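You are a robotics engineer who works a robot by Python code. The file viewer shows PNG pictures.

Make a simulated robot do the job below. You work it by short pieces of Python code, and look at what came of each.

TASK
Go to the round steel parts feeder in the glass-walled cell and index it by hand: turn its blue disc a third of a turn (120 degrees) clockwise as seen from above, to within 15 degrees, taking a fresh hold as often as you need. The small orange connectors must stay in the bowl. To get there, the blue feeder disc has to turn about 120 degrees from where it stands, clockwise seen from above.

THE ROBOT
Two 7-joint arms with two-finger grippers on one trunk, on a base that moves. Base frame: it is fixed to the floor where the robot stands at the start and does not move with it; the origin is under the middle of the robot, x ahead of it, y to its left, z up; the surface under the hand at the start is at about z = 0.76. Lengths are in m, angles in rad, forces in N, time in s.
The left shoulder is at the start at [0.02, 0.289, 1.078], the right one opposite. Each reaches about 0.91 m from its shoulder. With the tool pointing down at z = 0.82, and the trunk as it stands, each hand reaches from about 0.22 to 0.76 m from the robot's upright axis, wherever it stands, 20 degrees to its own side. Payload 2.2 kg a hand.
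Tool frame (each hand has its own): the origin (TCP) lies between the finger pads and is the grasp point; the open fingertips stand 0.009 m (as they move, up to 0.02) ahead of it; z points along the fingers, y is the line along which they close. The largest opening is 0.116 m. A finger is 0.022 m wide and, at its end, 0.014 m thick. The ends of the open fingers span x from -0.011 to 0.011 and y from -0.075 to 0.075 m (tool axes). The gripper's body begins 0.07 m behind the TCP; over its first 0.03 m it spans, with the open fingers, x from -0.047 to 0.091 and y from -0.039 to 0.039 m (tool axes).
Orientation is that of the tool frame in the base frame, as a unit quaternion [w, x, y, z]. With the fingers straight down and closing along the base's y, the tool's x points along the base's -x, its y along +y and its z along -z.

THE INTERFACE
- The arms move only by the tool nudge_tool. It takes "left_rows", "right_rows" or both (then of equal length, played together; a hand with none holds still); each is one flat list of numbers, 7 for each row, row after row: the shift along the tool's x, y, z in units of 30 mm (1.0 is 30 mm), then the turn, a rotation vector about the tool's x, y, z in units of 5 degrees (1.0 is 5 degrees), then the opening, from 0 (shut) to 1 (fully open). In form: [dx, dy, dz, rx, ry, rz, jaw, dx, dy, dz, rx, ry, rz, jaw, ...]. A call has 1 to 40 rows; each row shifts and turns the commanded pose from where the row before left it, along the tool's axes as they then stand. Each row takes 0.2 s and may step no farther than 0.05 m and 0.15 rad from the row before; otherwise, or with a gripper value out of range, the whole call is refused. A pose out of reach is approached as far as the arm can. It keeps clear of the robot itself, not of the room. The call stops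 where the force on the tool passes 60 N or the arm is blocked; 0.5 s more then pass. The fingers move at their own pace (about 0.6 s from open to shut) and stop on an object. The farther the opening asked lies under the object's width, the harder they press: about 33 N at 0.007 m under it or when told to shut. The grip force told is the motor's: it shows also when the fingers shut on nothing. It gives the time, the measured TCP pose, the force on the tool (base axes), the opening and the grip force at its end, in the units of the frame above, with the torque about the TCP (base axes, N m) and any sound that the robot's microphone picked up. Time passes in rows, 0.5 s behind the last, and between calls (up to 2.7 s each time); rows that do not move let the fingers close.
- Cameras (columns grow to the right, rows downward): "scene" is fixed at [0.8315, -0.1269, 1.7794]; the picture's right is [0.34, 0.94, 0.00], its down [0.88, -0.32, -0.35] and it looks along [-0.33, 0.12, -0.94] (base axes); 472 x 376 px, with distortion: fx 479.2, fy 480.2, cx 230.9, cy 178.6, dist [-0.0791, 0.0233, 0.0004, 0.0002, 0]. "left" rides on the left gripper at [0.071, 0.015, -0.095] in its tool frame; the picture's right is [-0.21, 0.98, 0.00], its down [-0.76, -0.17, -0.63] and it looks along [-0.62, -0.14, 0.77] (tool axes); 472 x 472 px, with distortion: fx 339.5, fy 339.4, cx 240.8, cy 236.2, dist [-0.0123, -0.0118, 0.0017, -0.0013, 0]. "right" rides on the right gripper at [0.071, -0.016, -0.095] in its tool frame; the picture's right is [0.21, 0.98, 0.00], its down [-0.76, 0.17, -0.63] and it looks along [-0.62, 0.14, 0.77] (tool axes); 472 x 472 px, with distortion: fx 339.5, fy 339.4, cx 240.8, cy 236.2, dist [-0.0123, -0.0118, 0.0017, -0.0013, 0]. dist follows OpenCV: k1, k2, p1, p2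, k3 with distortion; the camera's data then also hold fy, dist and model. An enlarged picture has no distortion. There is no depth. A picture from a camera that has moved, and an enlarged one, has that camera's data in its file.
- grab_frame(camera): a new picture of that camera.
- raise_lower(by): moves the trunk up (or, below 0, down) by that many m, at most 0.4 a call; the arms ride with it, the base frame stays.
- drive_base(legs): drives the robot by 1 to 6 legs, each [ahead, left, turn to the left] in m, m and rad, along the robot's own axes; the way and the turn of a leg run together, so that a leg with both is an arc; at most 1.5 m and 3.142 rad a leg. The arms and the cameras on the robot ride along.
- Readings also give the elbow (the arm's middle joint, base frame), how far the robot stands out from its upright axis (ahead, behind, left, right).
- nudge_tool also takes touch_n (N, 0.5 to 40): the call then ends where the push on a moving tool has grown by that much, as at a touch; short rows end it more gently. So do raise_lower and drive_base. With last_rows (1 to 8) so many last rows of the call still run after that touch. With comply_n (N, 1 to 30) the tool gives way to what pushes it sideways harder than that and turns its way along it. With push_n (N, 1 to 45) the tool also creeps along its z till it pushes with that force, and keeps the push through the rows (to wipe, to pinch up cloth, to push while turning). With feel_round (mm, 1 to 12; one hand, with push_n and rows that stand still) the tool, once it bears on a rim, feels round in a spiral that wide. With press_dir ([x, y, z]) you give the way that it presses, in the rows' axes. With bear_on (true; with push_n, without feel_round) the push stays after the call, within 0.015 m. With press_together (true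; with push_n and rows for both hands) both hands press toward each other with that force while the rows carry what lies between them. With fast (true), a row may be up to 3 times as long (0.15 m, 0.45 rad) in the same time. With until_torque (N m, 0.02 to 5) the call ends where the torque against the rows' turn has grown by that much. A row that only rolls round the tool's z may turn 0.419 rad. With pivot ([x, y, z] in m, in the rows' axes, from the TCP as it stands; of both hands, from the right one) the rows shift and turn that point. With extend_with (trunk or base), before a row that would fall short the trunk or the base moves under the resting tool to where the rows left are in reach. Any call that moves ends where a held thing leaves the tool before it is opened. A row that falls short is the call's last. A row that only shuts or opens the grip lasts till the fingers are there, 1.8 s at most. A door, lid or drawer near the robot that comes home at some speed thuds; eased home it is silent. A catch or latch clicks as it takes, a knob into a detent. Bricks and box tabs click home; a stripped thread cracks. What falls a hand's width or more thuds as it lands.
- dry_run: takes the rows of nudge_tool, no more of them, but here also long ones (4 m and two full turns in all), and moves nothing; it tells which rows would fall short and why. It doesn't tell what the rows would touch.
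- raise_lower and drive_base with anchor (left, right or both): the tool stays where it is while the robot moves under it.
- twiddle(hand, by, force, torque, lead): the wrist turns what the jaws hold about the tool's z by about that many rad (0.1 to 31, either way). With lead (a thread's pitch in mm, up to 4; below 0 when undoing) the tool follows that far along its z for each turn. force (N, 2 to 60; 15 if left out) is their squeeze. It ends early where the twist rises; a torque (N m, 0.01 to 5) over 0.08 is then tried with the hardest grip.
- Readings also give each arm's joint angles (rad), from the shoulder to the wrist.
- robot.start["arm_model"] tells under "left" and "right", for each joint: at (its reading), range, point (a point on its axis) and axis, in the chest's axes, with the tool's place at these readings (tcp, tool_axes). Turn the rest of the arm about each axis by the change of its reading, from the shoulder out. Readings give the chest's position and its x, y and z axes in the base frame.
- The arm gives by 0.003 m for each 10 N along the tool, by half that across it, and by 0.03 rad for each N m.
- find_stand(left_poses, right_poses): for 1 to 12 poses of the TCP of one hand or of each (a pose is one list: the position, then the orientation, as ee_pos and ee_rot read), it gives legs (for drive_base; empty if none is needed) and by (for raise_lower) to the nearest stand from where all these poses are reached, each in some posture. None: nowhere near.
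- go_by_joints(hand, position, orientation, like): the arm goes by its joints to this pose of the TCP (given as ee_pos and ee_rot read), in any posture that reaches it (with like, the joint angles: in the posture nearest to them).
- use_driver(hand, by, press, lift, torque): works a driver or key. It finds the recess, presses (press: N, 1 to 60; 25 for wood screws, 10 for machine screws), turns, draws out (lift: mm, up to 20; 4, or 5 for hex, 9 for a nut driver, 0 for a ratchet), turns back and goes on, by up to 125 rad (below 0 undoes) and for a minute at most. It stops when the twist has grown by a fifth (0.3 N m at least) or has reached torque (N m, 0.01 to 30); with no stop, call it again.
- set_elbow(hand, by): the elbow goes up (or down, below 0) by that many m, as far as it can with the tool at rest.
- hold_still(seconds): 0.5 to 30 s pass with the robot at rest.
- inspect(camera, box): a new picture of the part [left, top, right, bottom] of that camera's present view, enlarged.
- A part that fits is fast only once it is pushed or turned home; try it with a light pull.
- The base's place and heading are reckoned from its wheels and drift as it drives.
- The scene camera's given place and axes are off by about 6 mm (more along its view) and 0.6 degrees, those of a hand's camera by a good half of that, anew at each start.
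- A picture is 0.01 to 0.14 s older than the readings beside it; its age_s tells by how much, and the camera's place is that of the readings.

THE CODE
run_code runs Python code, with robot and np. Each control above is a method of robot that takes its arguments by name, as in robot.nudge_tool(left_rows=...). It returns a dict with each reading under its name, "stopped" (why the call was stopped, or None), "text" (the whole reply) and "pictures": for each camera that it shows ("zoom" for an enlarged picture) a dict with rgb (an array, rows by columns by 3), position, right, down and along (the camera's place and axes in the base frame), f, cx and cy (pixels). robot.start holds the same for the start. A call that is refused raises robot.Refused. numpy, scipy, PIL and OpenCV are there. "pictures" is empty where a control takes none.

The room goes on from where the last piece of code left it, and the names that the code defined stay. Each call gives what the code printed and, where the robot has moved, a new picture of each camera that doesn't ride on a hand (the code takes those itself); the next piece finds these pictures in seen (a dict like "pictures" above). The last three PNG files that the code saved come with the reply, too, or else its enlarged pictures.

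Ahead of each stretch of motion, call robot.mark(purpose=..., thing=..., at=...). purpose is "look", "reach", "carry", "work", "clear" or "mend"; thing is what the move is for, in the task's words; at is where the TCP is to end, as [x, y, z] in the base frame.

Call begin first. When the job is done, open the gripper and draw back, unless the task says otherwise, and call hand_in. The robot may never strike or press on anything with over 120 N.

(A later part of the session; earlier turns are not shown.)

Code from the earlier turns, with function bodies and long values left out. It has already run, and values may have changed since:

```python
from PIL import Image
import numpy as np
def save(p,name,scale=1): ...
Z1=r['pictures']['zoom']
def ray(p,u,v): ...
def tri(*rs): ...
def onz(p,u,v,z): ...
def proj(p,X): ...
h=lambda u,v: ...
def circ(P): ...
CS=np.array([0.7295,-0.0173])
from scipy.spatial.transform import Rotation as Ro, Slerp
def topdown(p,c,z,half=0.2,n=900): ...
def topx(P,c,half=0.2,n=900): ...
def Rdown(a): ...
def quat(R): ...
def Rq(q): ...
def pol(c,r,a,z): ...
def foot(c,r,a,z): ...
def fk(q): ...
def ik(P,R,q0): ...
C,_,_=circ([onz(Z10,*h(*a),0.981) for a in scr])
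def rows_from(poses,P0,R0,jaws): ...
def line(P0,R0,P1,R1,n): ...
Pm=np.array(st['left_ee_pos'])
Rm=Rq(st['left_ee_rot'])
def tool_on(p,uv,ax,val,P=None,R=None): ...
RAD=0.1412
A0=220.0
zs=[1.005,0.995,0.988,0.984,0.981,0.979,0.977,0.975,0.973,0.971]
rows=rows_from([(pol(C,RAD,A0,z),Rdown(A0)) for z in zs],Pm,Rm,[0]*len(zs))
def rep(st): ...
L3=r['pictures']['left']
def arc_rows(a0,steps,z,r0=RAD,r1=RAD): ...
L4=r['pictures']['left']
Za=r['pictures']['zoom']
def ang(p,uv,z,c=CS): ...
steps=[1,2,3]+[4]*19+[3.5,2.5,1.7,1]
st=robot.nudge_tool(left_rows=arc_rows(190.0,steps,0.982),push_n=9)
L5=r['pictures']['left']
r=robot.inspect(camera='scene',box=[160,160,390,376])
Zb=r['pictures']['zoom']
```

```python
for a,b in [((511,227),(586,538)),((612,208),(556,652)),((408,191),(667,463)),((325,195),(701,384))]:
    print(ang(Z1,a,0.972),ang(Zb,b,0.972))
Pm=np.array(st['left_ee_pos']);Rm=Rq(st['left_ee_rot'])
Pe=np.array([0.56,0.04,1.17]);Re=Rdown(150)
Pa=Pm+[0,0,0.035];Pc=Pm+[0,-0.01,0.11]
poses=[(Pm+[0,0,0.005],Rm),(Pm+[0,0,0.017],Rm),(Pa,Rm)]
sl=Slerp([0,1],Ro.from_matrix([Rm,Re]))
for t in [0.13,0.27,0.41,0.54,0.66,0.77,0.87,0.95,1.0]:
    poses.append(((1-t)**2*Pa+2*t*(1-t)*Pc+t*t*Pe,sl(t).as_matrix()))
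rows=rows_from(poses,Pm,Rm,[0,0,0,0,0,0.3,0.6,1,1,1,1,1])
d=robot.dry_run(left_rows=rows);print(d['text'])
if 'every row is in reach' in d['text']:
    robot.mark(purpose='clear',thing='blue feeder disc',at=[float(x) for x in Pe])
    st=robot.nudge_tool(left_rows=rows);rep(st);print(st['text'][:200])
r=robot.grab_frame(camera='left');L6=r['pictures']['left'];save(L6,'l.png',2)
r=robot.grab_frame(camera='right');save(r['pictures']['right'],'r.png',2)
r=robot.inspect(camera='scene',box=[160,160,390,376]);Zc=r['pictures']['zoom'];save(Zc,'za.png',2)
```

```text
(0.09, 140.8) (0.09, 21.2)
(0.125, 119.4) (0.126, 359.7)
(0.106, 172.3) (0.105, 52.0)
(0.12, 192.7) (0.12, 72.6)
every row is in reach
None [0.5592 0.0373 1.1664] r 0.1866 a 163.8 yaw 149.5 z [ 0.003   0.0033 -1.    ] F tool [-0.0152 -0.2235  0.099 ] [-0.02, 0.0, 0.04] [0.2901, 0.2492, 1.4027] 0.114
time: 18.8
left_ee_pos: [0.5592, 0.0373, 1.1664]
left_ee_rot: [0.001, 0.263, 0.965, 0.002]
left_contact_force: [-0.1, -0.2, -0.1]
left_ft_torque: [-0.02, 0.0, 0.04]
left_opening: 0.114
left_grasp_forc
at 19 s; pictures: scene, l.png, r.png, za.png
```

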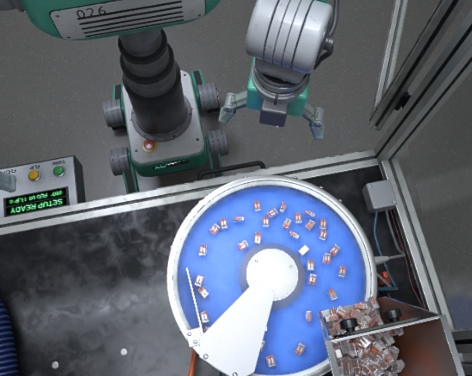

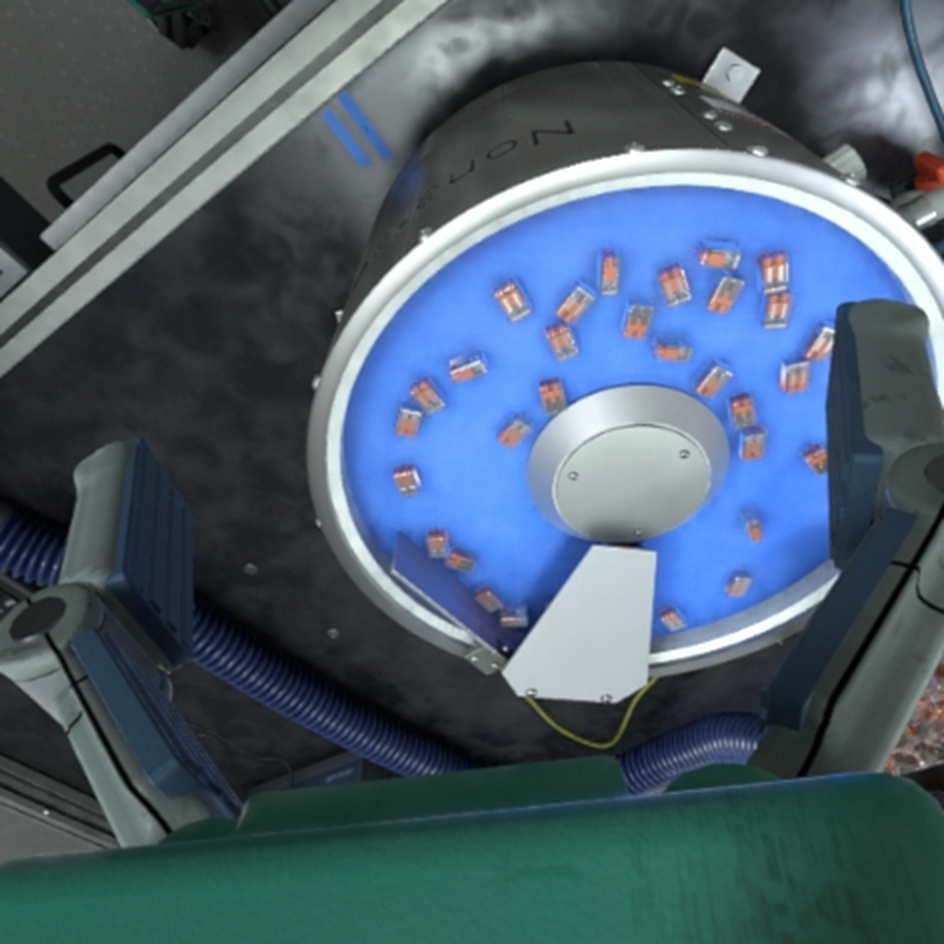

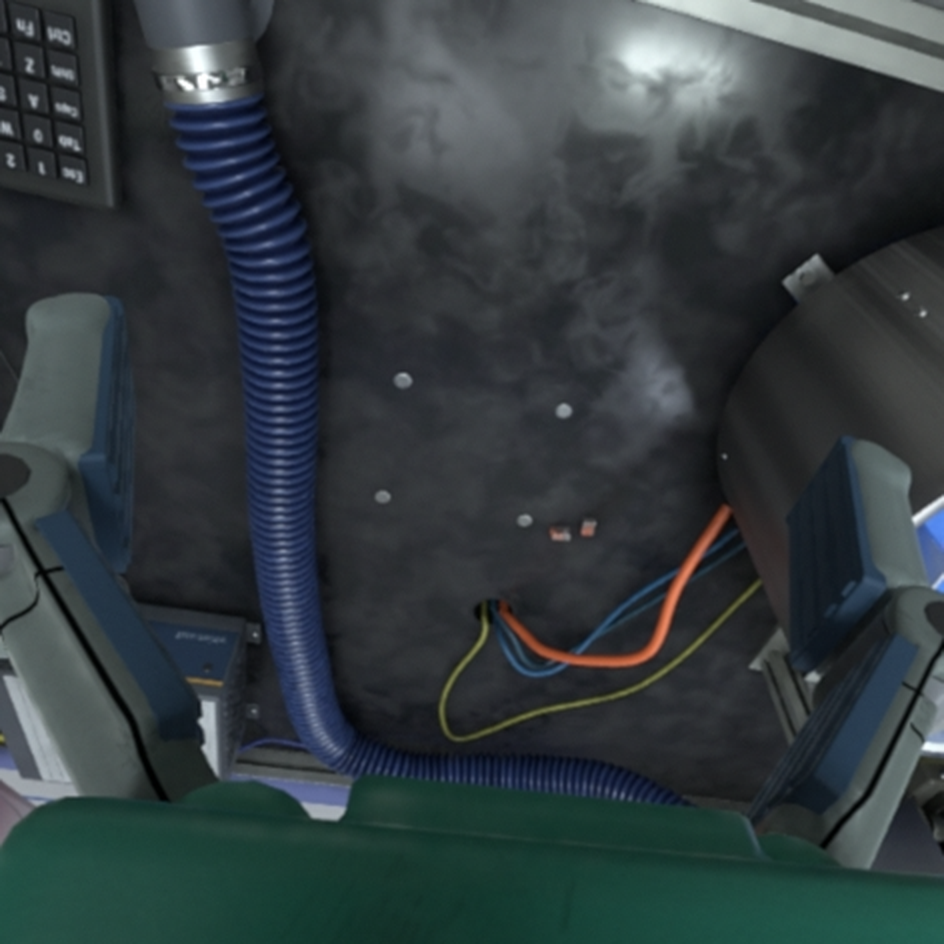

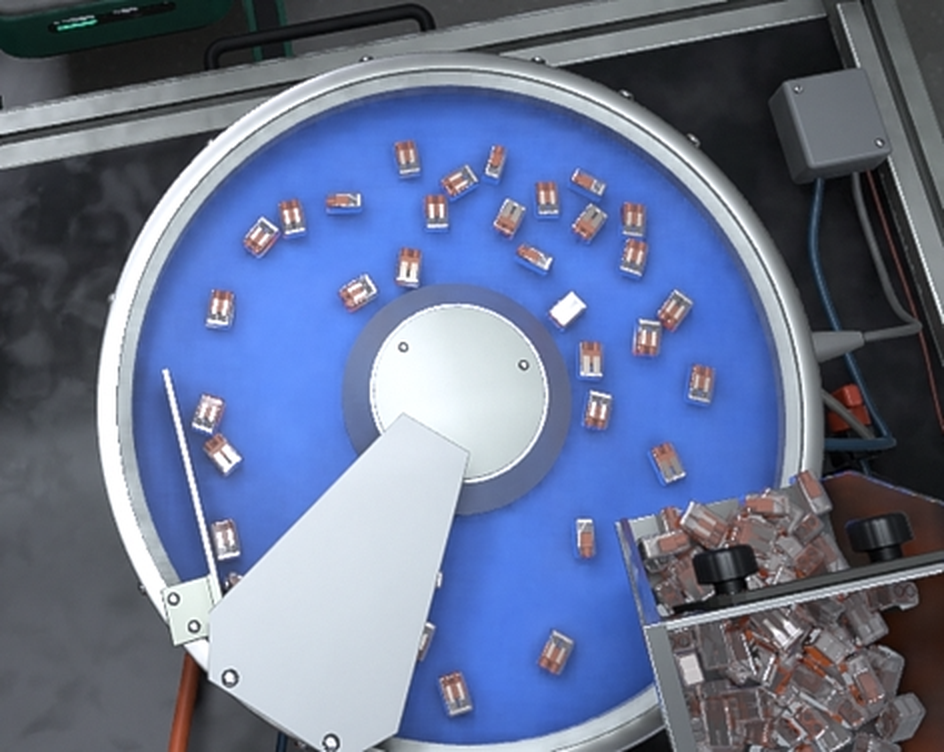

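Request:
hand_in()

```text
Handed in.
```

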